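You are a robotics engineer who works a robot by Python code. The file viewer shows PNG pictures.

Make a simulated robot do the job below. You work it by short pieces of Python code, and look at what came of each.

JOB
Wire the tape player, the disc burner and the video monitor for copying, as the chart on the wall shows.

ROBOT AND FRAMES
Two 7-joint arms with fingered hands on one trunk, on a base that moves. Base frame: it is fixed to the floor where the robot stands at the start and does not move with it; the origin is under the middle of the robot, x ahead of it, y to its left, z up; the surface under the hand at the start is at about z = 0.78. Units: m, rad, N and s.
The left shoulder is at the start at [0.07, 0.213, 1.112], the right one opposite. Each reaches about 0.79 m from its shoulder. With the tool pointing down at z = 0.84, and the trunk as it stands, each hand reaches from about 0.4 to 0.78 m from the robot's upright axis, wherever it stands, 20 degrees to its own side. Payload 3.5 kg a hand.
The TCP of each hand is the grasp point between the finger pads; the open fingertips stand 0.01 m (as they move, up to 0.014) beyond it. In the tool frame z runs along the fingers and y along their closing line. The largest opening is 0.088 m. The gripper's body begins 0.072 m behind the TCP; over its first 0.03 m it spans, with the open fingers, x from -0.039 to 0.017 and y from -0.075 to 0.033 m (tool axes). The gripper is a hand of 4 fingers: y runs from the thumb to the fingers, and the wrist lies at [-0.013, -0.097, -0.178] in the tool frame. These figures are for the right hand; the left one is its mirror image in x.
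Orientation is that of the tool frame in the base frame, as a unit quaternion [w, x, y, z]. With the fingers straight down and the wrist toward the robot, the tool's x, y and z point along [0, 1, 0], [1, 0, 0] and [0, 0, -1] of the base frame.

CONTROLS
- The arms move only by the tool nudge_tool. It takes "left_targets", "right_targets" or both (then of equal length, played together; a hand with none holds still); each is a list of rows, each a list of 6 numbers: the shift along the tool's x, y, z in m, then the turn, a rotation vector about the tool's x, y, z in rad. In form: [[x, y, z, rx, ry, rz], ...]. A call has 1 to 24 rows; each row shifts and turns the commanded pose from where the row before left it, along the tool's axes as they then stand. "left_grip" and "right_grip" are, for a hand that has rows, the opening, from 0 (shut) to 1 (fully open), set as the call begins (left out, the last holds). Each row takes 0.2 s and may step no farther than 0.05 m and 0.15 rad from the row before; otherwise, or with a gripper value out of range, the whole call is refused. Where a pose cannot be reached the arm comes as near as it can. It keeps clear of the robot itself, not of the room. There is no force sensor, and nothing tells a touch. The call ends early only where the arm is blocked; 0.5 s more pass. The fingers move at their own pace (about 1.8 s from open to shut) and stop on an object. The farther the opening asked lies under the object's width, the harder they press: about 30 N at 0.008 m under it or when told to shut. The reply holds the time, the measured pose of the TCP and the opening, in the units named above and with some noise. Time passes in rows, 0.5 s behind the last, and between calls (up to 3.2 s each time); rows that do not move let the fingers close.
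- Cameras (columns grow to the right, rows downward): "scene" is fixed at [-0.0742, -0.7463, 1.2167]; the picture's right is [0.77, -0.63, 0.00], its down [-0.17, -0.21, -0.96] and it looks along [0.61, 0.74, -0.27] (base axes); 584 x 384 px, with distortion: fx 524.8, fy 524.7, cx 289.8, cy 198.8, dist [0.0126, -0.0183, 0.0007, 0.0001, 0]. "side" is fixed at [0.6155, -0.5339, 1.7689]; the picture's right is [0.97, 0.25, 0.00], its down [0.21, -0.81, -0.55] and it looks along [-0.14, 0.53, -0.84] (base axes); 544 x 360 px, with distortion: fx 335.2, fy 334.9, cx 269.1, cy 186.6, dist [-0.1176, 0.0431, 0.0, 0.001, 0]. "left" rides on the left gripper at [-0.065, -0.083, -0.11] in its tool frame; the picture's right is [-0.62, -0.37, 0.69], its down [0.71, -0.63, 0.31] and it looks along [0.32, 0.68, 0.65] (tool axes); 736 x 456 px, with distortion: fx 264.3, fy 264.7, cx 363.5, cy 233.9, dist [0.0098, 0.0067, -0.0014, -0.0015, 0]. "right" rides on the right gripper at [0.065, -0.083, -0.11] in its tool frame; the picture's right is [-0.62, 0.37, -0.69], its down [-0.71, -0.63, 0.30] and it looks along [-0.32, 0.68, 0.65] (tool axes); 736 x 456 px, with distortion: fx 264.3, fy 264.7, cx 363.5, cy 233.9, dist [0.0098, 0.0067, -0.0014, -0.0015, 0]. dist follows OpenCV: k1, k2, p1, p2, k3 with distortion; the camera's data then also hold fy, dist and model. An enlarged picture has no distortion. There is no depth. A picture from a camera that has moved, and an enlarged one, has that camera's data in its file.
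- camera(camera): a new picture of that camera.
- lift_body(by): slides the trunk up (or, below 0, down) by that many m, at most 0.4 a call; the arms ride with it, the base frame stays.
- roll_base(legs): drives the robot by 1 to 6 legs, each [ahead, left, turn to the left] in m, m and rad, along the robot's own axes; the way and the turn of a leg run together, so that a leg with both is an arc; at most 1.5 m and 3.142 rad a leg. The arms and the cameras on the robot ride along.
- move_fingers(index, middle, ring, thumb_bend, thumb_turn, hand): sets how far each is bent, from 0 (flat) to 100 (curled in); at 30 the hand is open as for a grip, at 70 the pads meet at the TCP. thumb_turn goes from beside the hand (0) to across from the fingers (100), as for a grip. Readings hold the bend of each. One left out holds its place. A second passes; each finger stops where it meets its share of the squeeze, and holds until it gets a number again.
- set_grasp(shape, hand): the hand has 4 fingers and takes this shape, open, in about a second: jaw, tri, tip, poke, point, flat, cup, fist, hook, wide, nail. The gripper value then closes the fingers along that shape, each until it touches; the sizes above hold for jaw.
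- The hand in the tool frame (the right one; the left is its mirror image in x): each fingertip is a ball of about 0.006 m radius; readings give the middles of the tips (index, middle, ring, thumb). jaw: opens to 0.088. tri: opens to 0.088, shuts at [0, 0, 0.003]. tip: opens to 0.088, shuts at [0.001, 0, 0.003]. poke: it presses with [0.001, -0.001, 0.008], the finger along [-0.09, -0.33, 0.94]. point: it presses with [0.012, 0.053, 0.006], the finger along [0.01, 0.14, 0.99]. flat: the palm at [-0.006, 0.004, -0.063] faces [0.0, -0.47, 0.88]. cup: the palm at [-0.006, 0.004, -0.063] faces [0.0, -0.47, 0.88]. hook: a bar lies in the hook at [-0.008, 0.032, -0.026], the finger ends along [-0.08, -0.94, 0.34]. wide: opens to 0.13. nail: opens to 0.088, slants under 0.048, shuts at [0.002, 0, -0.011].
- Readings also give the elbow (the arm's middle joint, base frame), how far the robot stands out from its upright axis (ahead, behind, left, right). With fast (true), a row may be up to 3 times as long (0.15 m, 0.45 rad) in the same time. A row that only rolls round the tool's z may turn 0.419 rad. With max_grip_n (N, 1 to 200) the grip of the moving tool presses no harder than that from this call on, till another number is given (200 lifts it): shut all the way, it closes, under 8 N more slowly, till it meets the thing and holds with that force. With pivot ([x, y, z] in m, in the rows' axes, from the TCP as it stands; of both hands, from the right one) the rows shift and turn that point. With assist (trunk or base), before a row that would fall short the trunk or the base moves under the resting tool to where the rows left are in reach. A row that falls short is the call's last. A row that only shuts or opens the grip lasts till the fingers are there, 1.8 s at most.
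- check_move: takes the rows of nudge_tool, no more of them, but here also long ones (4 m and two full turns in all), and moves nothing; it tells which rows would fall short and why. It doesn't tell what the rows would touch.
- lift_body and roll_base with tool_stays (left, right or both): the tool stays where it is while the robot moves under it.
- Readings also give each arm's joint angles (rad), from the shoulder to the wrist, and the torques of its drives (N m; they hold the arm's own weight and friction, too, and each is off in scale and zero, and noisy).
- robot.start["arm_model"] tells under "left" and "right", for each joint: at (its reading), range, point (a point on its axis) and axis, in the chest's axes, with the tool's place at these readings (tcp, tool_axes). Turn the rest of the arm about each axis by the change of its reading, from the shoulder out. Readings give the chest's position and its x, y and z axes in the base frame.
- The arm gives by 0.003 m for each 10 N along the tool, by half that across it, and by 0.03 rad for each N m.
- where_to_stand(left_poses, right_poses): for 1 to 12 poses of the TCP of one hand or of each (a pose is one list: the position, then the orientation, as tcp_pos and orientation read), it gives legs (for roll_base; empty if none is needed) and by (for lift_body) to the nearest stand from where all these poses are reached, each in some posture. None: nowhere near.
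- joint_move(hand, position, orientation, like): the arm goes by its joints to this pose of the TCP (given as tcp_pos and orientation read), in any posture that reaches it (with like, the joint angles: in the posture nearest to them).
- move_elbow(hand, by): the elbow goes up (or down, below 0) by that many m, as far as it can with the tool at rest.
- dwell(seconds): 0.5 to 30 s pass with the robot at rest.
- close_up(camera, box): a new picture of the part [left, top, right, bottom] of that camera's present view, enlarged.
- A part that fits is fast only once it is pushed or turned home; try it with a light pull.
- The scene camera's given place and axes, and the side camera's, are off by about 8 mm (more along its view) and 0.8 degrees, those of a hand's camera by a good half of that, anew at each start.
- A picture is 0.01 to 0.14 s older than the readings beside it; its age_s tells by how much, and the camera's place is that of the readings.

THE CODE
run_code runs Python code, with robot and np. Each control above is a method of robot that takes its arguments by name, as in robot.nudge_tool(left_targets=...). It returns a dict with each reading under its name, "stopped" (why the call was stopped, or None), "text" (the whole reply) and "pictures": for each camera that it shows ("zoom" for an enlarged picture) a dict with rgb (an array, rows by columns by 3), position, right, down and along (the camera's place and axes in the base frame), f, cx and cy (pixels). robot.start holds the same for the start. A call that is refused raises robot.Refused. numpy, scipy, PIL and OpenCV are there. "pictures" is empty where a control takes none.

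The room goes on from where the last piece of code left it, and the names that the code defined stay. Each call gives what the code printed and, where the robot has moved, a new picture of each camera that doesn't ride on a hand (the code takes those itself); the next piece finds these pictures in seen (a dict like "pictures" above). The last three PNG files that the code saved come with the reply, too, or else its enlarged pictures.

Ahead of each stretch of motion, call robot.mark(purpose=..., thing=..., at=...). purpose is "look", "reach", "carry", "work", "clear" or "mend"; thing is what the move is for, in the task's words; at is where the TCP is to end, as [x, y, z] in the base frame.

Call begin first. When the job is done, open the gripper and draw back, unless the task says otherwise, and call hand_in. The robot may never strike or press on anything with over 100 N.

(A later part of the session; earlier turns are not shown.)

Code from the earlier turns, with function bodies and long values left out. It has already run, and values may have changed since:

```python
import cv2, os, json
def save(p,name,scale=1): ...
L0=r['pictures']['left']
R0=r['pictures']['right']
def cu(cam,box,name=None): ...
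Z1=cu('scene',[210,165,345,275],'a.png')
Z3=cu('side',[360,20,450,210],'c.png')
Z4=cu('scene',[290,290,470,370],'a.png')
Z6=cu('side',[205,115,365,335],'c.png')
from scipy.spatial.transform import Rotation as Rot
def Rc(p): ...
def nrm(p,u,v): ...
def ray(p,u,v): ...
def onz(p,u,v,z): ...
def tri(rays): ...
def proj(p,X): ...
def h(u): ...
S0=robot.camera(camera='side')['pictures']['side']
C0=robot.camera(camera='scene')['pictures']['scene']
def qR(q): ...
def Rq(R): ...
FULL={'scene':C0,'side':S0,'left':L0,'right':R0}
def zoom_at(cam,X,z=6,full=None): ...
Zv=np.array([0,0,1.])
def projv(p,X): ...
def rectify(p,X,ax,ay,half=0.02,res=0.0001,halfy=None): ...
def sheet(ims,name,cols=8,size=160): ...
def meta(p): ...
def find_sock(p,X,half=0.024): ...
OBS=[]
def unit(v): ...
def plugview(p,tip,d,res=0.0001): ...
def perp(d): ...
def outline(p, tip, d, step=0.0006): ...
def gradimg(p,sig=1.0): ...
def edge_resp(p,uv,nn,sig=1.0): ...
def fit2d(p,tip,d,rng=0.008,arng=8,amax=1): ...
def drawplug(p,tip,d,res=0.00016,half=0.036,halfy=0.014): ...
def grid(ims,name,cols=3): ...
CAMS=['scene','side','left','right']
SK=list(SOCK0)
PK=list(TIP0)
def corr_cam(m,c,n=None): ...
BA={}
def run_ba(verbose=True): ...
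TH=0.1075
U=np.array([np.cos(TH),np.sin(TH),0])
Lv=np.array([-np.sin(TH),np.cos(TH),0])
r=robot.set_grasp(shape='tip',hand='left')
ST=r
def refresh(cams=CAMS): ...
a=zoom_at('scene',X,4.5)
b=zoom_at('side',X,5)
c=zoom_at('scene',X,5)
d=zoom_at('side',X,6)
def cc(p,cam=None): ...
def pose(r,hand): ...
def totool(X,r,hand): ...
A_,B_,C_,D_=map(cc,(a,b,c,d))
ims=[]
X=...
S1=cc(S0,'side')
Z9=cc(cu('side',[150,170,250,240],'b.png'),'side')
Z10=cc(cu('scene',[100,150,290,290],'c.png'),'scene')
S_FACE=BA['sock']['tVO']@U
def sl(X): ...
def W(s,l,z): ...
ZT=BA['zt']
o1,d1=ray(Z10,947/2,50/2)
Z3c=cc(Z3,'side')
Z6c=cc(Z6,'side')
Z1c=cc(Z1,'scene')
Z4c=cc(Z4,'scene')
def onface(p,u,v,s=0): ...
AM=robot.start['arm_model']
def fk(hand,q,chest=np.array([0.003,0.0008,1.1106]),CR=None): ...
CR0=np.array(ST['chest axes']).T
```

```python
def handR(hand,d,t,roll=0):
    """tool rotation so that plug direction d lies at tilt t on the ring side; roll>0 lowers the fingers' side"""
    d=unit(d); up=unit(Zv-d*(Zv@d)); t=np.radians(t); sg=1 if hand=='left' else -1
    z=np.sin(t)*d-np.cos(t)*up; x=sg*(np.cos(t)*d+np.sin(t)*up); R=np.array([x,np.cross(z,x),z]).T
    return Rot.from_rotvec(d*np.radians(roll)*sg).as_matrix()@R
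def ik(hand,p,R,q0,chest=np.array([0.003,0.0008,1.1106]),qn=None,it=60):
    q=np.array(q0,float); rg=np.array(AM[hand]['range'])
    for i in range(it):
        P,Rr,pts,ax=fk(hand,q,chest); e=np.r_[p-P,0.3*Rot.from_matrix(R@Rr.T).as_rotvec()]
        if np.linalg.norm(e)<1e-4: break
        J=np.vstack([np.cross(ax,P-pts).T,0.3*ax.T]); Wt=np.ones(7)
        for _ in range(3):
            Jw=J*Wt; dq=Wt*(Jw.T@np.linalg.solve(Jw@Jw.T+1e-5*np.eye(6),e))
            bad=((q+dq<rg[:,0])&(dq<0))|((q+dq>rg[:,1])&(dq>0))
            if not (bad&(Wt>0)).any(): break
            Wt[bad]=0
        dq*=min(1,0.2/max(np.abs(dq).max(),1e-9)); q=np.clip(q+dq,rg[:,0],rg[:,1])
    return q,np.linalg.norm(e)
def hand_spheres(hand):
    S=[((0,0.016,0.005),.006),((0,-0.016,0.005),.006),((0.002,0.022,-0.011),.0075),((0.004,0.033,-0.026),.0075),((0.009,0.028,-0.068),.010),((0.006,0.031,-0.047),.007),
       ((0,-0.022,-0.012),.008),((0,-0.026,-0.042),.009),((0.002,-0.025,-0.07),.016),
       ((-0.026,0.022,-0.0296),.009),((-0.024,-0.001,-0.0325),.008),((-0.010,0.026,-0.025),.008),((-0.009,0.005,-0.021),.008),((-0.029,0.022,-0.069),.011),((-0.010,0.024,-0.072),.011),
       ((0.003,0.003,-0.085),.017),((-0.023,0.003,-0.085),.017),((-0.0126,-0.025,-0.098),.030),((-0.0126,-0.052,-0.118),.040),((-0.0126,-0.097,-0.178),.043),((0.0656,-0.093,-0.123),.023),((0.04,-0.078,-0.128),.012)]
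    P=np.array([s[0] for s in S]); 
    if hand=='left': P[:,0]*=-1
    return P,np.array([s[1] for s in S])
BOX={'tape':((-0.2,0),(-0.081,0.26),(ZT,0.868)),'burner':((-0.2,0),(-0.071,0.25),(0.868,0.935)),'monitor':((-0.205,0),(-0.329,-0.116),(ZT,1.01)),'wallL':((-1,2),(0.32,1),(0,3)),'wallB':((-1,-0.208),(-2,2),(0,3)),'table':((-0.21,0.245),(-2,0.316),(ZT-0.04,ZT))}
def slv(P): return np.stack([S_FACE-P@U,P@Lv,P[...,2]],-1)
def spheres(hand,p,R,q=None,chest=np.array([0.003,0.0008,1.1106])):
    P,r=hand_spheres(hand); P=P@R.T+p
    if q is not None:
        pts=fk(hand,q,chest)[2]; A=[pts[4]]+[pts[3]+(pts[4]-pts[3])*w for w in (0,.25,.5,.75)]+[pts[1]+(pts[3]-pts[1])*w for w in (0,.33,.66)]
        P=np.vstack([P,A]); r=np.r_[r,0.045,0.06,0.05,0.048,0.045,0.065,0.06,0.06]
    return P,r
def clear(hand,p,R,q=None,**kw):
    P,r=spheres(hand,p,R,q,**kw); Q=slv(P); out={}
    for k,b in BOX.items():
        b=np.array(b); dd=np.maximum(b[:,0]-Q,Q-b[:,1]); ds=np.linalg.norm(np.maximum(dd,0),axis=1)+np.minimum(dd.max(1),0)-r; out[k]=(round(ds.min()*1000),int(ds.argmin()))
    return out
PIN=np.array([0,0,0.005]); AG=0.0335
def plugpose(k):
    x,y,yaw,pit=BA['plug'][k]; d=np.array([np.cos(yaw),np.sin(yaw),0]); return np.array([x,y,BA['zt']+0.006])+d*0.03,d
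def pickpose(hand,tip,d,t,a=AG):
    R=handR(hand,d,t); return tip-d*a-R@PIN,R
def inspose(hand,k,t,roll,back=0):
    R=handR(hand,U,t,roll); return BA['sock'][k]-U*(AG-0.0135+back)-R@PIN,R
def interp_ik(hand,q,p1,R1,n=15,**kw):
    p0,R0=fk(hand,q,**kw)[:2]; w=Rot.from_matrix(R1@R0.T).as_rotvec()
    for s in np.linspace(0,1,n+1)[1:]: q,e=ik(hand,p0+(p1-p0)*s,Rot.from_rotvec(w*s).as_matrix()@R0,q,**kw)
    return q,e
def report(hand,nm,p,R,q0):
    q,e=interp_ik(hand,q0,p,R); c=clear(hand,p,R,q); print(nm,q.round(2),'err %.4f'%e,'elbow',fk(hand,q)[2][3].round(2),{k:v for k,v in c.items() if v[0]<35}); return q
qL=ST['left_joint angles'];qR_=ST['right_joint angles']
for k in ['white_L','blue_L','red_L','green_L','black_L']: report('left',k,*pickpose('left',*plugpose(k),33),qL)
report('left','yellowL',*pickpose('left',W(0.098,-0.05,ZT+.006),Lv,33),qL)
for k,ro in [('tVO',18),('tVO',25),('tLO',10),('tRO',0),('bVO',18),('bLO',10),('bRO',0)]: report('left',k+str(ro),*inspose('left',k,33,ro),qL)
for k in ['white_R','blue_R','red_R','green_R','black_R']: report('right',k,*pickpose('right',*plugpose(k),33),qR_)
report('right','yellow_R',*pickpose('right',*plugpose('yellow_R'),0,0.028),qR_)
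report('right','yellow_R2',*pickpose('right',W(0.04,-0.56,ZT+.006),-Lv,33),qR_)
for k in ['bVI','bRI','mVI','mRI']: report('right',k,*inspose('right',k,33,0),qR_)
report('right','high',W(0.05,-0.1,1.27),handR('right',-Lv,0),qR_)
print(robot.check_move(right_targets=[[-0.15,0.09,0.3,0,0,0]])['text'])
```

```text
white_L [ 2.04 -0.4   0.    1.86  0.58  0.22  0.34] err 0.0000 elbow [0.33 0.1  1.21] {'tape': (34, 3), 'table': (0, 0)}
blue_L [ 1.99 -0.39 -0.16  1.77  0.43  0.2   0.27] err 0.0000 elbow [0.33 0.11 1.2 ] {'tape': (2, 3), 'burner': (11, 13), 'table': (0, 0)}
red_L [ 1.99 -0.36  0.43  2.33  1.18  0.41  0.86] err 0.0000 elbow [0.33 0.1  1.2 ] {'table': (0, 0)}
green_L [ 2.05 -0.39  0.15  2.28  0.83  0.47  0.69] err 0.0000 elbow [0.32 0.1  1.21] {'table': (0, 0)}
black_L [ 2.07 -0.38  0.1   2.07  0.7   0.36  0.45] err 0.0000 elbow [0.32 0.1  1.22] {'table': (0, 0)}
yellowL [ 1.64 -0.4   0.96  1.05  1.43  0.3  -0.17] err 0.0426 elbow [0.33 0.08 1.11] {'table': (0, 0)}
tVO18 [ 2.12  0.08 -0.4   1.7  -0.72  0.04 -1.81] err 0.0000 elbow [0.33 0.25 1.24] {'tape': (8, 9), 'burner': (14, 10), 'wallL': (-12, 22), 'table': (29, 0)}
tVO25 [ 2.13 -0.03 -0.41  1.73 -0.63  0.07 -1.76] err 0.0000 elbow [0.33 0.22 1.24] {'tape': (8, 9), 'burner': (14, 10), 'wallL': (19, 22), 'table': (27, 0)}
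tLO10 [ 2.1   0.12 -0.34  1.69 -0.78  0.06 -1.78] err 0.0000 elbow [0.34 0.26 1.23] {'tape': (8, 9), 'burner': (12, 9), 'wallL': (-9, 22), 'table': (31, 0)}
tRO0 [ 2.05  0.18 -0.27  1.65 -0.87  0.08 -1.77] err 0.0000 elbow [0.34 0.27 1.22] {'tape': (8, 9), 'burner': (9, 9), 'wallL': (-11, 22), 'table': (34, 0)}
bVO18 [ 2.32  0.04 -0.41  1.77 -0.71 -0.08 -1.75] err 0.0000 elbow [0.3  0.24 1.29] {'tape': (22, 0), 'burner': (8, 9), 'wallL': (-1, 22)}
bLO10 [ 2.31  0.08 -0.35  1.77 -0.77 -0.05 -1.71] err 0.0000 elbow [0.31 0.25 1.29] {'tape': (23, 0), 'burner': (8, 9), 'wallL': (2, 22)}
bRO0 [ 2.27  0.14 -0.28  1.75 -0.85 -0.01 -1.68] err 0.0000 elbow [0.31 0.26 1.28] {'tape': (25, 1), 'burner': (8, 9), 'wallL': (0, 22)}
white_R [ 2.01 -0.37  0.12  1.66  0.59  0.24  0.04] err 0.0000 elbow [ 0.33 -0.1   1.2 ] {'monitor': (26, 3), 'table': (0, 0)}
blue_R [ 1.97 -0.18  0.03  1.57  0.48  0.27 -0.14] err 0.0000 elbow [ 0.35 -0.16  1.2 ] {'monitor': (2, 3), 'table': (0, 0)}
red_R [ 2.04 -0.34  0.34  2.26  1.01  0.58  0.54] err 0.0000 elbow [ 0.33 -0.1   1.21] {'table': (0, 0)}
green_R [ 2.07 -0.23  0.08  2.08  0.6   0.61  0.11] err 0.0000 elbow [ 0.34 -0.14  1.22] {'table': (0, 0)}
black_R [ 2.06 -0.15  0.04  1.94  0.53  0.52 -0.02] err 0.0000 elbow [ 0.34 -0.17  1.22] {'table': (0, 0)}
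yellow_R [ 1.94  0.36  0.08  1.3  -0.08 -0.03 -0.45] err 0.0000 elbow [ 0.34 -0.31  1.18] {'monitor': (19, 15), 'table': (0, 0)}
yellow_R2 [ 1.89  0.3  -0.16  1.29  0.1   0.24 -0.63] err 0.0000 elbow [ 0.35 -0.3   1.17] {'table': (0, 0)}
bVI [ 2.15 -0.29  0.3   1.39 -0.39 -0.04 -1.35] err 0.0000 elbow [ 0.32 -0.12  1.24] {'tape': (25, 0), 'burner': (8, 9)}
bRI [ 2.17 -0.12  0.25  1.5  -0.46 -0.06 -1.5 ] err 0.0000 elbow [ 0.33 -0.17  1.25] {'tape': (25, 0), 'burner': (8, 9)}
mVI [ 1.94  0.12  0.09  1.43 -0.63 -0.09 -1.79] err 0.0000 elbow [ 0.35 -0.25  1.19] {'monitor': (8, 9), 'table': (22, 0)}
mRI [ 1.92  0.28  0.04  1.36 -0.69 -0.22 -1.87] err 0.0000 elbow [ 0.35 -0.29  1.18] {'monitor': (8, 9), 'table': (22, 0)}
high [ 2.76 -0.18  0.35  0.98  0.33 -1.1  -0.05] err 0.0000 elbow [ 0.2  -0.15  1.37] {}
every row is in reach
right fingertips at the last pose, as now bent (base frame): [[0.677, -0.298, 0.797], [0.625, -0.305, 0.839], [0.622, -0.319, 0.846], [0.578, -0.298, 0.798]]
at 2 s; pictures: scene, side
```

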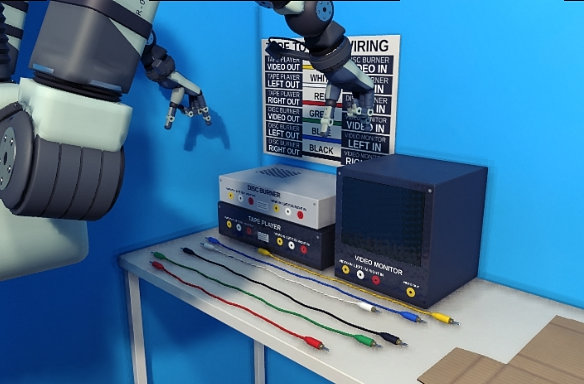

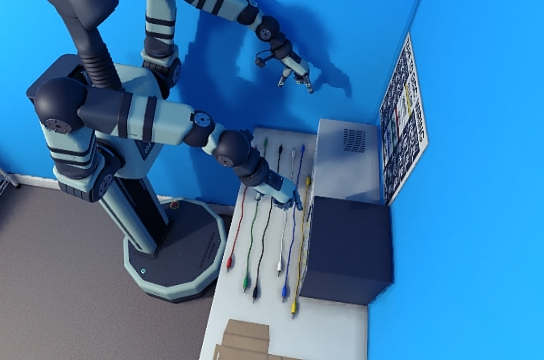

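```python
def manifold(hand,p,R,q0,chest=np.array([0.003,0.0008,1.1106]),step=0.12):
    q0,e=interp_ik(hand,q0,p,R,chest=chest); out=[]; rg=np.array(AM[hand]['range'])
    for sg in (-1,1):
        q=q0.copy(); prev=None; br=[]
        for i in range(14):
            P,Rr,pts,ax=fk(hand,q,chest); J=np.vstack([np.cross(ax,P-pts).T,ax.T]); n=np.linalg.svd(J)[2][-1]
            n=n*(sg*np.sign(n[2]) if prev is None else np.sign(n@prev)); prev=n; q2=q+n*step
            if (q2<rg[:,0]).any() or (q2>rg[:,1]).any(): break
            q,e=ik(hand,p,R,q2,chest); br.append(q)
        out=br[::-1]+[q0] if sg<0 else out+br
    return out
for ch in [np.array([0.003,0.0008,1.1106]),np.array([0.003,-0.08,1.1106]),np.array([0.003,0.0008,1.25])]:
  for t,ro in [(33,18),(42,18)]:
    p,R=inspose('left','tVO',t,ro); print(ch,t,ro)
    for q in manifold('left',p,R,qL,ch)[::3]:
        pts=fk('left',q,ch)[2]; print('  ',q.round(2),'elbow',sl(pts[3]).round(2),'j5',sl(pts[4]).round(3),clear('left',p,R,q,chest=ch)['wallL'])
```

```text
[0.003  0.0008 1.1106] 33 18
   [ 1.67 -0.35 -1.26  1.56 -1.44  0.49 -1.4 ] elbow [0.24 0.1  1.13] j5 [0.11  0.272 1.071] (3, 22)
   [ 1.81 -0.29 -1.02  1.6  -1.28  0.36 -1.48] elbow [0.24 0.11 1.16] j5 [0.118 0.279 1.069] (-4, 22)
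   [ 1.93 -0.19 -0.8   1.63 -1.11  0.24 -1.58] elbow [0.24 0.14 1.2 ] j5 [0.125 0.283 1.067] (-8, 22)
   [ 2.04 -0.06 -0.59  1.67 -0.92  0.13 -1.69] elbow [0.24 0.17 1.22] j5 [0.132 0.286 1.064] (-11, 22)
   [ 2.12  0.08 -0.4   1.7  -0.72  0.04 -1.81] elbow [0.25 0.21 1.24] j5 [0.138 0.287 1.061] (-12, 22)
   [ 2.17  0.24 -0.21  1.72 -0.5  -0.02 -1.93] elbow [0.26 0.25 1.25] j5 [0.142 0.286 1.059] (-11, 22)
   [ 2.19  0.41 -0.03  1.73 -0.28 -0.06 -2.06] elbow [0.27 0.3  1.24] j5 [0.144 0.285 1.058] (-36, 23)
   [ 2.18  0.57  0.17  1.74 -0.06 -0.07 -2.19] elbow [0.28 0.33 1.23] j5 [0.145 0.284 1.058] (-75, 23)
   [ 2.13  0.72  0.38  1.74  0.15 -0.07 -2.31] elbow [0.29 0.37 1.21] j5 [0.145 0.284 1.058] (-107, 23)
[0.003  0.0008 1.1106] 42 18
   [ 1.69 -0.34 -1.17  1.67 -1.42  0.62 -1.63] elbow [0.24 0.1  1.13] j5 [0.132 0.281 1.055] (-6, 22)
   [ 1.83 -0.26 -0.94  1.7  -1.26  0.5  -1.71] elbow [0.24 0.12 1.17] j5 [0.14  0.287 1.053] (-12, 22)
   [ 1.95 -0.14 -0.73  1.74 -1.09  0.38 -1.81] elbow [0.24 0.15 1.2 ] j5 [0.147 0.291 1.051] (-16, 22)
   [ 2.05  0.   -0.53  1.76 -0.9   0.28 -1.92] elbow [0.24 0.19 1.23] j5 [0.153 0.294 1.048] (-19, 22)
   [ 2.13  0.17 -0.34  1.79 -0.7   0.2  -2.04] elbow [0.25 0.24 1.24] j5 [0.159 0.296 1.045] (-21, 22)
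   [ 2.17  0.35 -0.16  1.81 -0.49  0.14 -2.16] elbow [0.26 0.28 1.24] j5 [0.163 0.296 1.043] (-22, 23)
   [ 2.18  0.53  0.03  1.82 -0.28  0.1  -2.28] elbow [0.27 0.33 1.23] j5 [0.165 0.296 1.042] (-67, 23)
   [ 2.16  0.7   0.23  1.82 -0.07  0.09 -2.41] elbow [0.29 0.37 1.21] j5 [0.166 0.296 1.041] (-106, 23)
   [ 2.08  0.85  0.45  1.82  0.12  0.09 -2.52] elbow [0.3  0.4  1.19] j5 [0.166 0.297 1.04 ] (-136, 23)
[ 0.003  -0.08    1.1106] 33 18
   [ 1.67 -0.08 -1.23  1.38 -1.46  0.41 -1.5 ] elbow [0.23 0.1  1.13] j5 [0.115 0.278 1.07 ] (-3, 22)
   [ 1.8  -0.02 -1.01  1.43 -1.3   0.24 -1.59] elbow [0.23 0.11 1.16] j5 [0.125 0.283 1.067] (-8, 22)
   [ 1.92  0.07 -0.8   1.48 -1.13  0.1  -1.69] elbow [0.24 0.14 1.19] j5 [0.134 0.286 1.063] (-11, 22)
   [ 2.02  0.19 -0.61  1.52 -0.94 -0.02 -1.81] elbow [0.25 0.17 1.21] j5 [0.142 0.286 1.059] (-11, 22)
   [ 2.1   0.32 -0.42  1.56 -0.73 -0.12 -1.94] elbow [0.26 0.2  1.23] j5 [0.148 0.285 1.056] (-10, 22)
   [ 2.16  0.46 -0.25  1.59 -0.51 -0.19 -2.08] elbow [0.28 0.24 1.23] j5 [0.152 0.282 1.054] (-7, 22)
   [ 2.19  0.6  -0.07  1.6  -0.28 -0.23 -2.22] elbow [0.29 0.27 1.23] j5 [0.154 0.279 1.054] (-10, 23)
   [ 2.19  0.75  0.13  1.61 -0.05 -0.25 -2.36] elbow [0.31 0.3  1.21] j5 [0.154 0.276 1.054] (-40, 23)
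   [ 2.14  0.88  0.34  1.61  0.17 -0.24 -2.49] elbow [0.32 0.32 1.19] j5 [0.153 0.275 1.056] (-65, 23)
[ 0.003  -0.08    1.1106] 42 18
   [ 1.69 -0.06 -1.15  1.49 -1.46  0.51 -1.74] elbow [0.23 0.1  1.13] j5 [0.138 0.287 1.053] (-12, 22)
   [ 1.82  0.02 -0.94  1.54 -1.29  0.36 -1.82] elbow [0.23 0.12 1.17] j5 [0.148 0.292 1.05 ] (-17, 22)
   [ 1.94  0.13 -0.74  1.58 -1.12  0.22 -1.93] elbow [0.24 0.15 1.2 ] j5 [0.157 0.294 1.046] (-19, 22)
   [ 2.04  0.26 -0.55  1.62 -0.92  0.11 -2.05] elbow [0.25 0.19 1.22] j5 [0.165 0.295 1.043] (-20, 22)
   [ 2.12  0.41 -0.37  1.65 -0.72  0.01 -2.17] elbow [0.27 0.22 1.23] j5 [0.171 0.293 1.04 ] (-18, 22)
   [ 2.18  0.57 -0.2   1.67 -0.5  -0.05 -2.31] elbow [0.29 0.26 1.23] j5 [0.175 0.291 1.038] (-16, 22)
   [ 2.2   0.73 -0.01  1.69 -0.28 -0.09 -2.44] elbow [0.31 0.3  1.22] j5 [0.177 0.289 1.037] (-39, 23)
   [ 2.19  0.88  0.19  1.69 -0.06 -0.11 -2.57] elbow [0.33 0.33 1.2 ] j5 [0.177 0.288 1.037] (-69, 23)
   [ 2.11  1.02  0.41  1.69  0.14 -0.11 -2.69] elbow [0.34 0.35 1.17] j5 [0.177 0.287 1.038] (-91, 23)
[0.003  0.0008 1.25  ] 33 18
   [ 1.23 -0.34 -1.43  1.26 -1.16  0.83 -1.04] elbow [0.25 0.1  1.15] j5 [0.1   0.245 1.07 ] (13, 20)
   [ 1.35 -0.29 -1.19  1.28 -1.11  0.68 -1.19] elbow [0.24 0.12 1.18] j5 [0.103 0.258 1.072] (13, 20)
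   [ 1.47 -0.21 -0.95  1.31 -1.03  0.53 -1.35] elbow [0.23 0.14 1.2 ] j5 [0.109 0.269 1.072] (6, 22)
   [ 1.57 -0.1  -0.72  1.33 -0.93  0.4  -1.5 ] elbow [0.22 0.16 1.23] j5 [0.115 0.278 1.07 ] (-3, 22)
   [ 1.65  0.02 -0.49  1.37 -0.8   0.27 -1.66] elbow [0.22 0.19 1.25] j5 [0.122 0.284 1.067] (-9, 22)
   [ 1.7   0.16 -0.28  1.39 -0.65  0.17 -1.83] elbow [0.22 0.23 1.26] j5 [0.129 0.287 1.064] (-12, 22)
   [ 1.73  0.31 -0.07  1.42 -0.48  0.1  -2.  ] elbow [0.22 0.26 1.27] j5 [0.134 0.288 1.062] (-13, 22)
   [ 1.72  0.45  0.14  1.44 -0.31  0.04 -2.17] elbow [0.23 0.3  1.26] j5 [0.138 0.288 1.06 ] (-40, 23)
   [ 1.68  0.59  0.37  1.45 -0.13  0.02 -2.33] elbow [0.25 0.33 1.25] j5 [0.139 0.287 1.06 ] (-72, 23)
   [ 1.6   0.71  0.6   1.45  0.04  0.01 -2.48] elbow [0.26 0.36 1.23] j5 [0.14  0.287 1.06 ] (-98, 23)
[0.003  0.0008 1.25  ] 42 18
   [ 1.18 -0.38 -1.42  1.37 -1.09  1.01 -1.13] elbow [0.26 0.09 1.14] j5 [0.123 0.245 1.054] (7, 20)
   [ 1.32 -0.32 -1.18  1.37 -1.08  0.87 -1.32] elbow [0.25 0.11 1.17] j5 [0.124 0.26  1.056] (7, 20)
   [ 1.43 -0.23 -0.95  1.38 -1.03  0.73 -1.49] elbow [0.23 0.13 1.19] j5 [0.128 0.273 1.057] (2, 22)
   [ 1.54 -0.11 -0.72  1.4  -0.96  0.59 -1.66] elbow [0.22 0.16 1.22] j5 [0.134 0.283 1.055] (-8, 22)
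   [ 1.61  0.03 -0.5   1.42 -0.85  0.47 -1.83] elbow [0.22 0.19 1.24] j5 [0.141 0.291 1.052] (-16, 22)
   [ 1.67  0.18 -0.29  1.45 -0.73  0.36 -2.  ] elbow [0.22 0.23 1.25] j5 [0.148 0.296 1.049] (-21, 22)
   [ 1.69  0.34 -0.08  1.47 -0.58  0.27 -2.17] elbow [0.23 0.27 1.26] j5 [0.154 0.299 1.045] (-24, 22)
   [ 1.69  0.49  0.14  1.49 -0.42  0.2  -2.34] elbow [0.24 0.31 1.25] j5 [0.159 0.299 1.043] (-52, 23)
   [ 1.64  0.64  0.36  1.5  -0.26  0.16 -2.5 ] elbow [0.25 0.35 1.24] j5 [0.162 0.3   1.041] (-86, 23)
   [ 1.55  0.77  0.61  1.51 -0.11  0.13 -2.65] elbow [0.27 0.37 1.22] j5 [0.164 0.3   1.04 ] (-112, 23)
at 2 s; pictures: none, as the robot has not moved
```

```python
from scipy.interpolate import CubicSpline, PchipInterpolator
from scipy.spatial.transform import RotationSpline
CMD={hd:[np.mean([np.array(x[hd+'_tcp_pos']) for x in (robot.start,ST)],0),qR(ST[hd+'_orientation'])] for hd in('left','right')}
LOG=[]
def chest_of(r): return np.array(r['chest position'])
def spline(hand,wps,start=None):
    p0,R0=start or CMD[hand]; P=np.array([p0]+[w[0] for w in wps]); Rs=[R0]+[w[1] for w in wps]
    seg=np.array([max(np.linalg.norm(P[i+1]-P[i]),Rot.from_matrix(Rs[i].T@Rs[i+1]).magnitude()/3,1e-6) for i in range(len(wps))])
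    k=np.r_[0,np.cumsum(seg)]; ref=Rs[len(Rs)//2]
    Q=np.c_[P@U,P@Lv,P[:,2]]; V=np.array([Rot.from_matrix(R@ref.T).as_rotvec() for R in Rs])
    fp=PchipInterpolator(k,Q); fr=PchipInterpolator(k,V); s=np.linspace(0,k[-1],400)
    q=fp(s); pp=q[:,:1]*U+q[:,1:2]*Lv+q[:,2:]*Zv; rr=Rot.from_rotvec(fr(s))*Rot.from_matrix(ref)
    ds=np.maximum(np.linalg.norm(np.diff(pp,axis=0),axis=1),(rr[:-1].inv()*rr[1:]).magnitude()/3); cum=np.r_[0,np.cumsum(ds+1e-12)]
    def at(f):
        x=np.interp(f*cum[-1],cum,s); q=fp(x); return q[0]*U+q[1]*Lv+q[2]*Zv,Rot.from_rotvec(fr(x)).as_matrix()@ref
    return at,cum[-1]
def profile(n,ease=2.5):
    t=(np.arange(n)+0.5); v=np.minimum(1,np.minimum(t,n-t)/min(ease,max(n/2,0.5))); v=np.sin(v*np.pi/2)**1.2; return np.cumsum(v)/v.sum()
def plan(paths,v=0.04,n=None,ease=2.5):
    sp={hd:spline(hd,w) for hd,w in paths.items()}; Lm=max(s[1] for s in sp.values())
    if n is None:
        n=1
        while np.diff(np.r_[0,profile(n,ease)]).max()*Lm>v: n+=1
    return {hd:[s[0](f) for f in profile(n,ease)] for hd,s in sp.items()}
def torows(hand,poses,start=None):
    p,R=start or CMD[hand]; rows=[]
    for p1,R1 in poses:
        rows.append([float(x) for x in np.r_[R.T@(p1-p),Rot.from_matrix(R.T@R1).as_rotvec()]]); p,R=p1,R1
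    return rows
def vet(pl,ignore=(),show=True):
    for hd,poses in pl.items():
        q=np.array(ST[hd+'_joint angles']); worst={}; em=0; ch=chest_of(ST)
        for i,(p,R) in enumerate(poses):
            q,e=ik(hd,p,R,q,ch); em=max(em,e)
            for k,c in clear(hd,p,R,q,chest=ch).items():
                if c[0]<worst.get(k,(999,))[0]: worst[k]=(*c,i)
        rows=torows(hd,poses)
        txt=robot.check_move(**{hd+'_targets':rows[:24]})['text'].split('\n')[0:3]
        if show: print(hd,len(poses),'rows; ikerr %.4f'%em,'q',q.round(2),{k:c for k,c in worst.items() if c[0]<40},'|',[t for t in txt if 'fingertips' not in t])
def status(r,hands=('left','right')):
    for hd in hands:
        p,R=pose(r,hd); dp=sl(p)-sl(CMD[hd][0]); dr=Rot.from_matrix(R@CMD[hd][1].T).as_rotvec(); ft=np.array(r[hd+'_fingertips'])
        print(hd,'slz',sl(p),'dev mm',(dp*1000).round(1),'rot',dr.round(3),'gap',r[hd+'_finger_gap'],'idx',ft[0],'th',ft[3],'\n   q',r[hd+'_joint angles'],'elbow',sl(r[hd+'_elbow']).round(3),'tq',r[hd+'_joint torques'])
    print('clock',r['clock'],'chest',r['chest position'],'stopped',r['stopped'])
def go(pl,grip=None,quiet=False,**kw):
    global ST
    n=len(next(iter(pl.values())))
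    for i0 in range(0,n,24):
        a={}
        for hd,poses in pl.items():
            a[hd+'_targets']=torows(hd,poses[i0:i0+24])
            if grip and hd in grip: a[hd+'_grip']=float(grip[hd])
        r=robot.nudge_tool(**a,**kw); ST=r
        for hd,poses in pl.items(): CMD[hd]=list(poses[i0:i0+24][-1])
        LOG.append((dict(CMD),{k:v for k,v in r.items() if k!='pictures'}))
        extra=[l for l in r['text'].split('\n') if not l.startswith(('left_','right_','clock','trunk','robot x','stands','chest'))]
        if extra: print('NOTE',extra)
        if r['stopped']: print('STOPPED',r['stopped']); break
    if not quiet: status(r,list(pl))
    return r
def up(po,dz): return (po[0]+Zv*dz,po[1])
T=30
pk=pickpose('left',*plugpose('white_L'),T)
robot.mark(purpose='reach',thing='left plug of the white lead',at=[float(x) for x in pk[0]])
pl=plan({'left':[(pk[0]+Zv*0.14-U*0.015,Rot.from_rotvec(Rot.from_matrix(pk[1]@CMD['left'][1].T).as_rotvec()*0.7).as_matrix()@CMD['left'][1]),up(pk,0.04)]})
vet(pl)
```

```text
left 9 rows; ikerr 0.0000 q [ 2.2  -0.4  -0.02  1.95  0.46  0.2   0.31] {'tape': (34, 3, 8), 'burner': (36, 4, 8), 'wallL': (29, 22, 0)} | ['every row is in reach']
at 2 s; pictures: scene, side
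```

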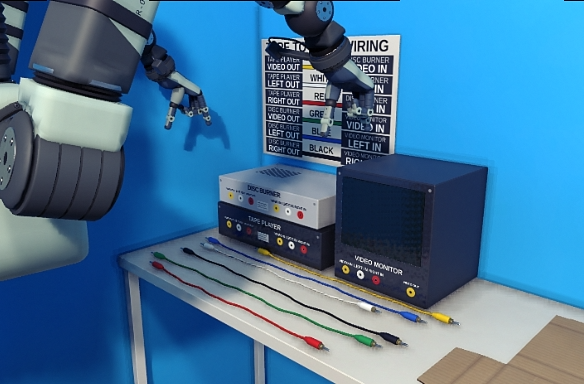

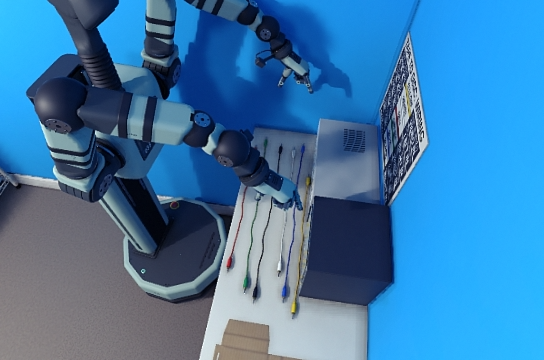

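```python
r=go(pl,grip={'left':0.25})
refresh(); print(r['left_bend'],r['stands out'])
save(FULL['left'],'a.png',1.5)
```

```text
NOTE ["left joints allow a turn about the tool's z of: [4.363, -1.222]"]
left slz [0.0756 0.1988 0.8305] dev mm [0.6 0.7 2.4] rot [0.001 0.002 0.002] gap 0.0219 idx [0.0006 0.0176 0.0033] th [-0.0002 -0.0172  0.0021] 
   q [2.19, -0.188, 0.175, 1.955, 0.691, 0.258, 0.204] elbow [0.273 0.116 1.255] tq [14.78, 1.57, -1.29, -0.67, 0.69, 0.34, 0.04]
clock 4.7 chest [0.0031, -0.0009, 1.1122] stopped None
[60.0, 93.0, 95.0, 60.0, 100.0] [0.597, 0.265, 0.276, 0.287]
at 5 s; pictures: scene, side, a.png
```

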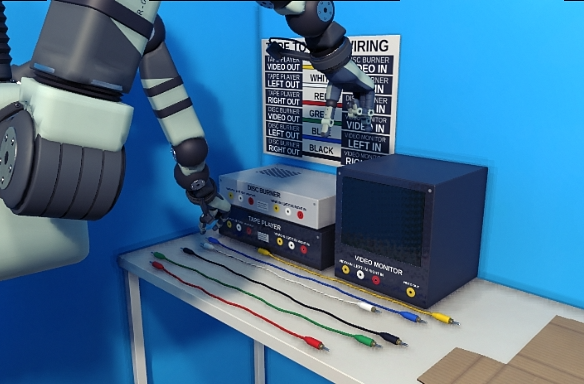

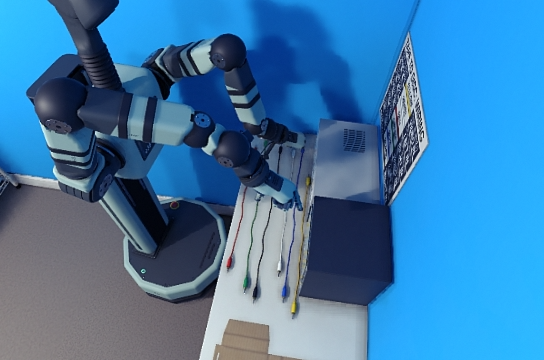

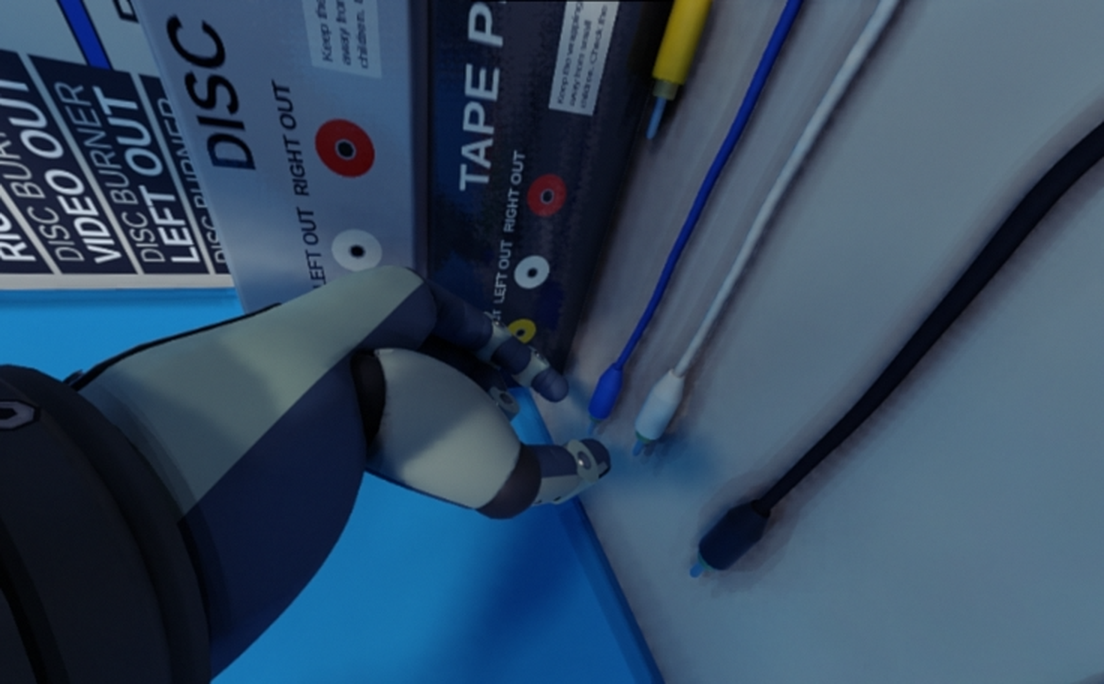

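```python
def nometa(q): return {a:b for a,b in q.items() if a!='rgb' and a[0]!='_' and a!='raw'}
def zc(cam,X,z=6):
    q=zoom_at(cam,X,z,full=cc(FULL[cam],cam))
    return None if q is None else cc(q)
def obs_socks(cam,tag,keys=None):
    ims=[]
    for k in keys or SK:
        X=BA['sock'][k]; f=cc(FULL[cam],cam); dist=(X-f['position'])@f['along']
        if dist<0.04: continue
        q=zc(cam,X,min(6,max(1.5,dist*24)))
        if q is None: continue
        dd=find_sock(q,X,0.015)
        if dd['ok']: OBS.append((cam,nometa(q['raw']),k,dd['uv'],0.7,tag)); ims.append((dd['vis'],k)); print(cam,k,(sl(dd['X'])-sl(X))*1000)
    return ims
def obs_plugs(cam,tag,keys,rng=0.004,add=True):
    ims=[]
    for k in keys:
        tip,d=plugpose(k); X=tip-d*0.026; f=cc(FULL[cam],cam); dist=(X-f['position'])@f['along']
        q=zc(cam,X,min(6,max(1.5,dist*22)))
        if q is None: continue
        tt,dd,sc=fit2d(q,tip,d,rng,3); ims.append((drawplug(q,tt,dd),f'{cam} {k} {sc:.2f}')); print(cam,k,(sl(tt)-sl(tip))*1000,sc)
        if add and sc>2.6:
            for a in (0.004,0.04): OBS.append((cam,nometa(q['raw']),('plug',k,a),projv(q,tt-dd*a),1.2,tag))
    return ims
MOUNT={}
for hd,f in (('left',L0),('right',R0)):
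    p,R=pose(robot.start,hd); MOUNT[hd]=(R.T@(f['position']-p),R.T@Rc(f)); print(hd,MOUNT[hd])
def toolnow(hd):
    f=FULL[hd]; R=Rc(f)@MOUNT[hd][1].T; return f['position']-R@MOUNT[hd][0],R
print(sl(toolnow('left')[0]),sl(CMD['left'][0]))
i1=obs_socks('left','L1'); i2=obs_plugs('left','L1',['white_L','blue_L','black_L'])
grid(i2+[(cv2.resize(a,(176,176)),b) for a,b in i1],'a.png')
p,R=toolnow('left'); ims=[]
for cam,z in (('scene',6),('side',6),('left',3)):
    q=zc(cam,p+R@[0,0,-0.01],z); im=cv2.resize(q['rgb'],None,fx=2,fy=2,interpolation=cv2.INTER_CUBIC)
    for t in ST['left_fingertips']:
        X=p+R@t; uv=projv(q,X)*2; rad=2*0.006*q['f']/((X-q['position'])@q['along']); cv2.circle(im,tuple(int(x*16) for x in uv-0.5),int(rad*16),(255,0,0),1,cv2.LINE_AA,4)
    hh,w=im.shape[:2]; ims.append((np.clip(im[hh//2-300:hh//2+300,w//2-250:w//2+250]*1.5,0,255).astype(np.uint8),cam))
grid(ims,'b.png')
```

```text
left (array([-0.0636, -0.0833, -0.1094]), array([[-0.6201,  0.7142,  0.3246],
       [-0.3668, -0.6297,  0.6848],
       [ 0.6935,  0.3056,  0.6524]]))
right (array([ 0.0657, -0.0829, -0.1095]), array([[-0.6194, -0.7144, -0.3255],
       [ 0.3686, -0.6307,  0.6829],
       [-0.6932,  0.303 ,  0.654 ]]))
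[0.0745 0.1971 0.8292] [0.075  0.1982 0.8281]
left bLO [ 0.     -0.6876  1.9687]
left bRO [-0.     -0.5434  2.0036]
left tLO [ 0.     -0.6519  2.036 ]
left tRO [ 0.     -0.6613  2.0839]
left white_L [-0.7648  1.2111  0.5771] 3.0857324672915656
left blue_L [-1.0505  0.8019  1.0693] 3.9830596062169294
left black_L [-0.5978  2.1989  0.1501] 2.849591992765721
at 5 s; pictures: a.png, b.png
```

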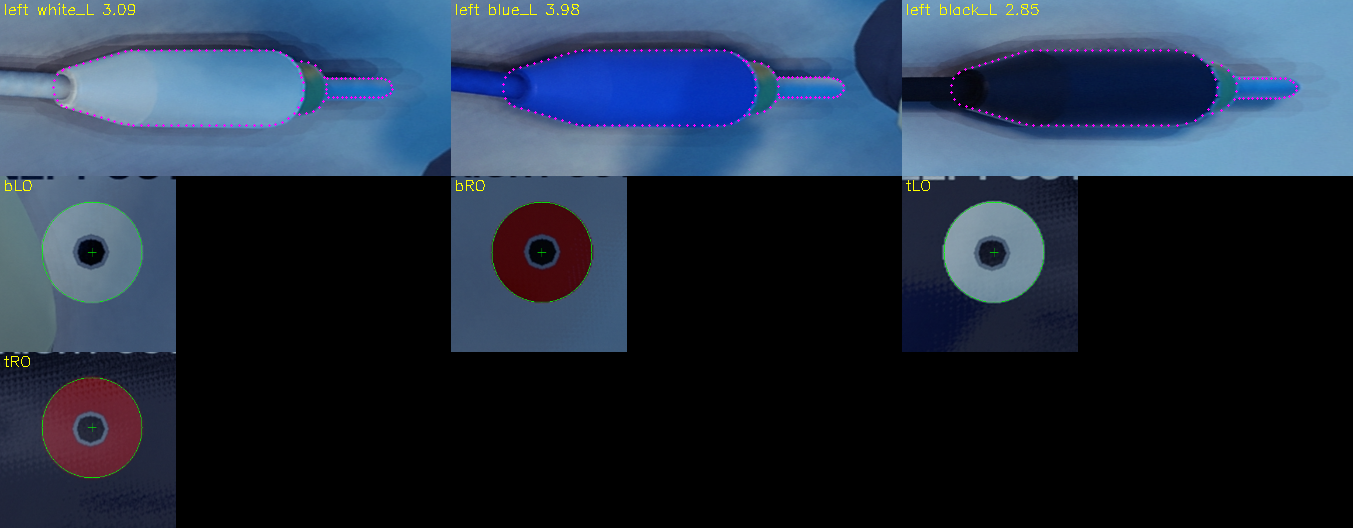

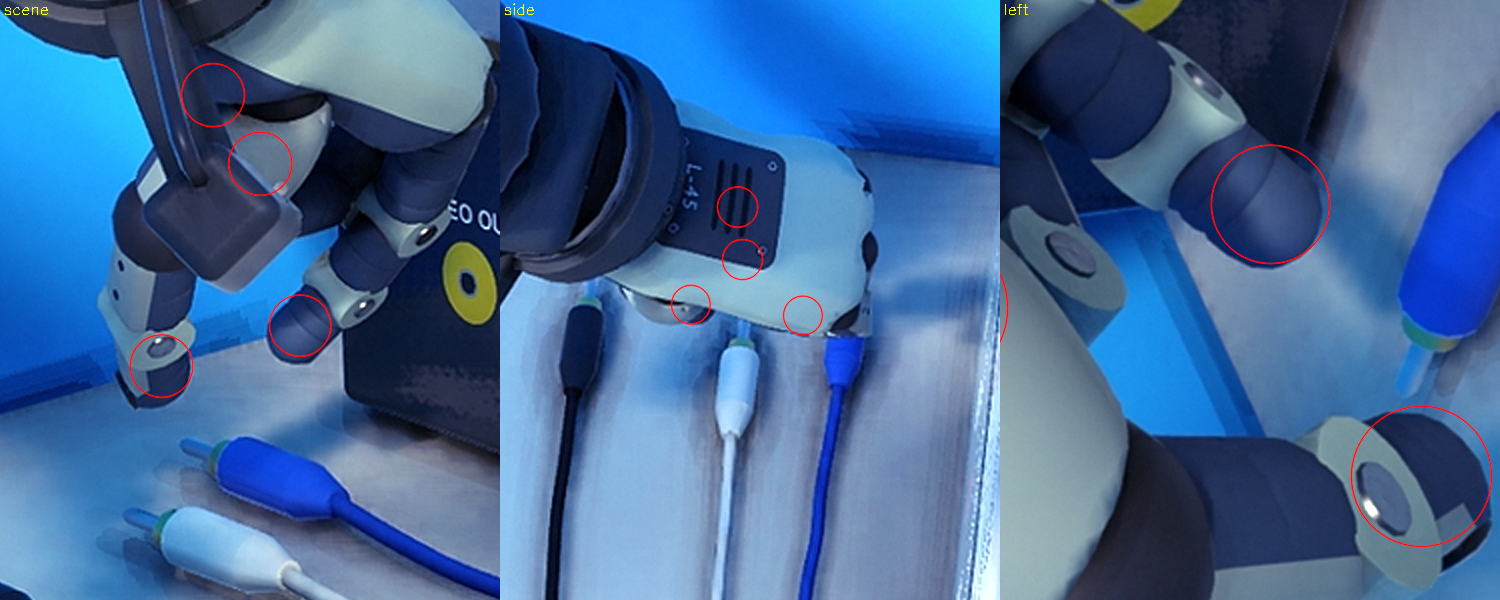

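```python
MOUNT['left']=(np.array([-0.065,-0.083,-0.11]),MOUNT['left'][1]); MOUNT['right']=(np.array([0.065,-0.083,-0.11]),MOUNT['right'][1])
p,R=toolnow('left'); print(sl(p))
ft=np.array([[0.0002,0.0175,0.003],[0,-0.0173,0.0025]])
for cam,z,offs in (('scene',6,[(-1,8),(-1,9)]),('left',3,[(-4,6),(1,3)])):
    p0,R0_=p+R@(np.array([-0.0014,0.0003,-0.0006])),R   # the pose used for the overlay
    q=zc(cam,p0+R@[0,0,-0.01],z)
    for j,(i,o) in enumerate(zip((0,3),offs)):
        uv=projv(q,p0+R@np.array(ST['left_fingertips'][i]))+np.array(o)/2
        OBS.append((cam,nometa(q['raw']),('tool','left',tuple(p+R@ft[j])),uv,2.0 if cam=='scene' else 4.0,'L1'))
run_ba()
def resync():
    global S_FACE,ZT
    S_FACE=BA['sock']['tVO']@U; ZT=BA['zt']
resync()
print(BA['st']); print(sl(plugpose('white_L')[0]),plugpose('white_L')[1])
```

```text
[0.0748 0.1987 0.8294]
rms 0.41978576008411933 zt 0.7798282349484416 0.0009943530332407362 sp 0.036233269924986246
scene [  1.5082  -1.5791 -14.0573   4.7657   1.1641   4.7048] [2.7336 1.1548 2.5973 0.8247 2.2595 0.9594]
side [ -2.3355   3.8548  -2.2303   1.7484   3.7508 -10.9489] [3.429  2.8361 2.5572 2.2909 2.8006 2.8253]
left [-2.1069  2.5597  1.8381 -2.1884 -5.076  -4.1427] [0.5288 0.6005 1.4354 2.3321 2.0791 1.8914]
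right [ 1.2209  0.6435 -0.4198 -1.0766  1.4794  5.338 ] [1.3728 1.3454 1.2071 2.4452 2.1662 2.4439]
b [0.5798 0.2706 0.8942 0.1078 0.1562] 6.176447520982822 [0.9395 1.0467 0.9524 2.3896 0.2937]
t [0.5786 0.2805 0.8198 0.1078 0.1762] 6.175275320133095 [0.9668 1.0516 0.9801 2.3786 0.3255]
m [ 0.6176 -0.08    0.8076  0.1083  0.1481] 6.207616334591834 [1.1888 1.2435 0.9932 2.5435 0.2957]
[]
{('left', 'L1'): array([ 0.    ,  0.0003, -0.0008,  0.0004, -0.0006,  0.0015]), ('left', 'start'): array([ 0.    , -0.0002,  0.0007, -0.0001, -0.0009, -0.0004]), ('right', 'start'): array([-0.    , -0.0001,  0.    ,  0.0004, -0.0004, -0.0009])}
[0.0755 0.2336 0.7858] [-0.1234  0.9924  0.    ]
at 5 s; pictures: 167_zoom.png, 168_zoom.png
```

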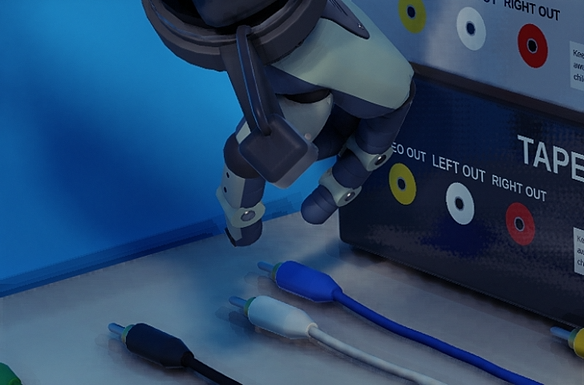

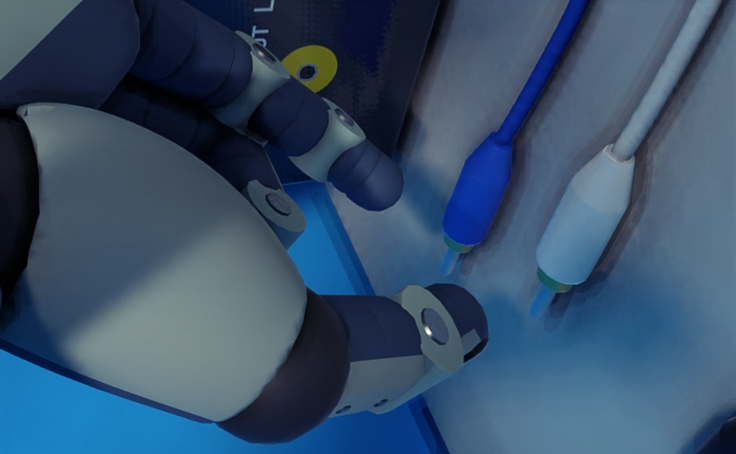

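```python
PIN=np.array([0,0,0.003]); AG=0.034
pk=pickpose('left',*plugpose('white_L'),T,AG); pk=up(pk,-0.0006)
pl=plan({'left':[pk]},v=0.015)
r=go(pl); refresh()
def peek(hand,name='a.png',off=(0,0,0.003),cams=None,gain=1.4,size=(600,500),zs=None):
    p,R=toolnow(hand); X=p+R@np.array(off); ims=[]
    for cam in cams or ('scene','side',hand):
        f=cc(FULL[cam],cam); dist=(X-f['position'])@f['along']
        q=zc(cam,X,min(6,max(1.5,dist*20)))
        if q is None: continue
        im=cv2.resize(q['rgb'],None,fx=2,fy=2,interpolation=cv2.INTER_CUBIC); u,v=(projv(q,X)*2).astype(int); hh,w=im.shape[:2]
        u=min(max(u,size[1]//2),w-size[1]//2); v=min(max(v,size[0]//2),hh-size[0]//2)
        cr=im[v-size[0]//2:v+size[0]//2,u-size[1]//2:u+size[1]//2]; g=min(2.0,215/np.percentile(cr,99))
        ims.append((np.clip(cr*g,0,255).astype(np.uint8),cam))
    grid(ims,name,len(ims))
print(sl(toolnow('left')[0])); peek('left')
```

```text
NOTE ["left joints allow a turn about the tool's z of: [4.363, -1.222]"]
left slz [0.0763 0.1988 0.7886] dev mm [1.4 0.7 0.8] rot [0.001 0.002 0.001] gap 0.0219 idx [0.0006 0.0176 0.0033] th [-0.0002 -0.0172  0.0021] 
   q [2.059, -0.208, 0.154, 1.894, 0.709, 0.311, 0.25] elbow [0.253 0.111 1.221] tq [15.06, 1.49, -1.91, -0.22, 0.64, 0.34, 0.05]
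clock 5.9 chest [0.0031, -0.0009, 1.1122] stopped None
[0.0762 0.1983 0.7897]
at 6 s; pictures: scene, side, a.png
```

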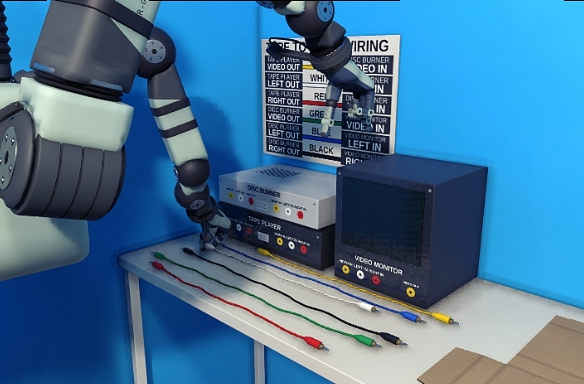

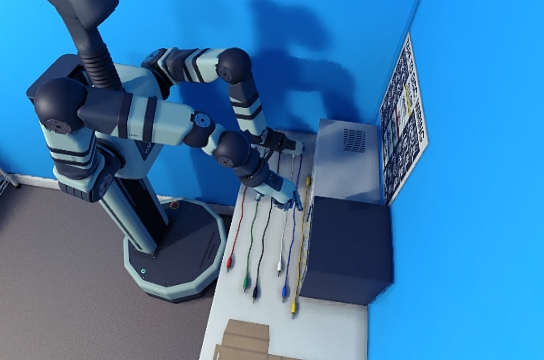

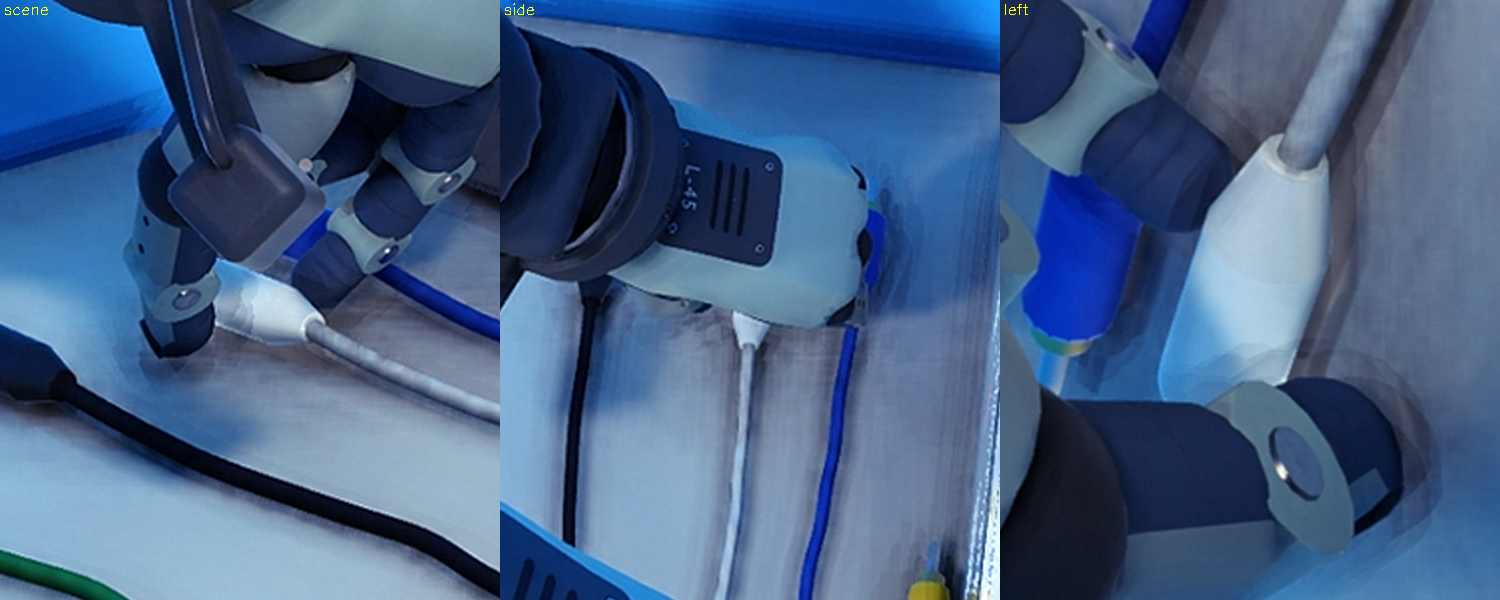

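```python
def hold(hands,n=1): return {hd:[tuple(CMD[hd])]*n for hd in hands}
r=go(hold(['left']),grip={'left':0.0}); refresh(); print(r['left_bend']); peek('left')
```

```text
NOTE ["left joints allow a turn about the tool's z of: [4.363, -1.222]"]
left slz [0.0761 0.2003 0.7905] dev mm [1.2 2.2 2.7] rot [0.001 0.002 0.001] gap 0.0066 idx [-0.0013  0.0083  0.002 ] th [-0.0004 -0.0108  0.002 ] 
   q [2.061, -0.206, 0.152, 1.894, 0.707, 0.309, 0.248] elbow [0.253 0.111 1.221] tq [13.92, 1.21, -1.11, -0.39, 0.18, 0.08, 0.04]
clock 7.4 chest [0.0027, -0.001, 1.1122] stopped None
[69.0, 97.0, 98.0, 65.0, 100.0]
at 7 s; pictures: scene, side, a.png
```

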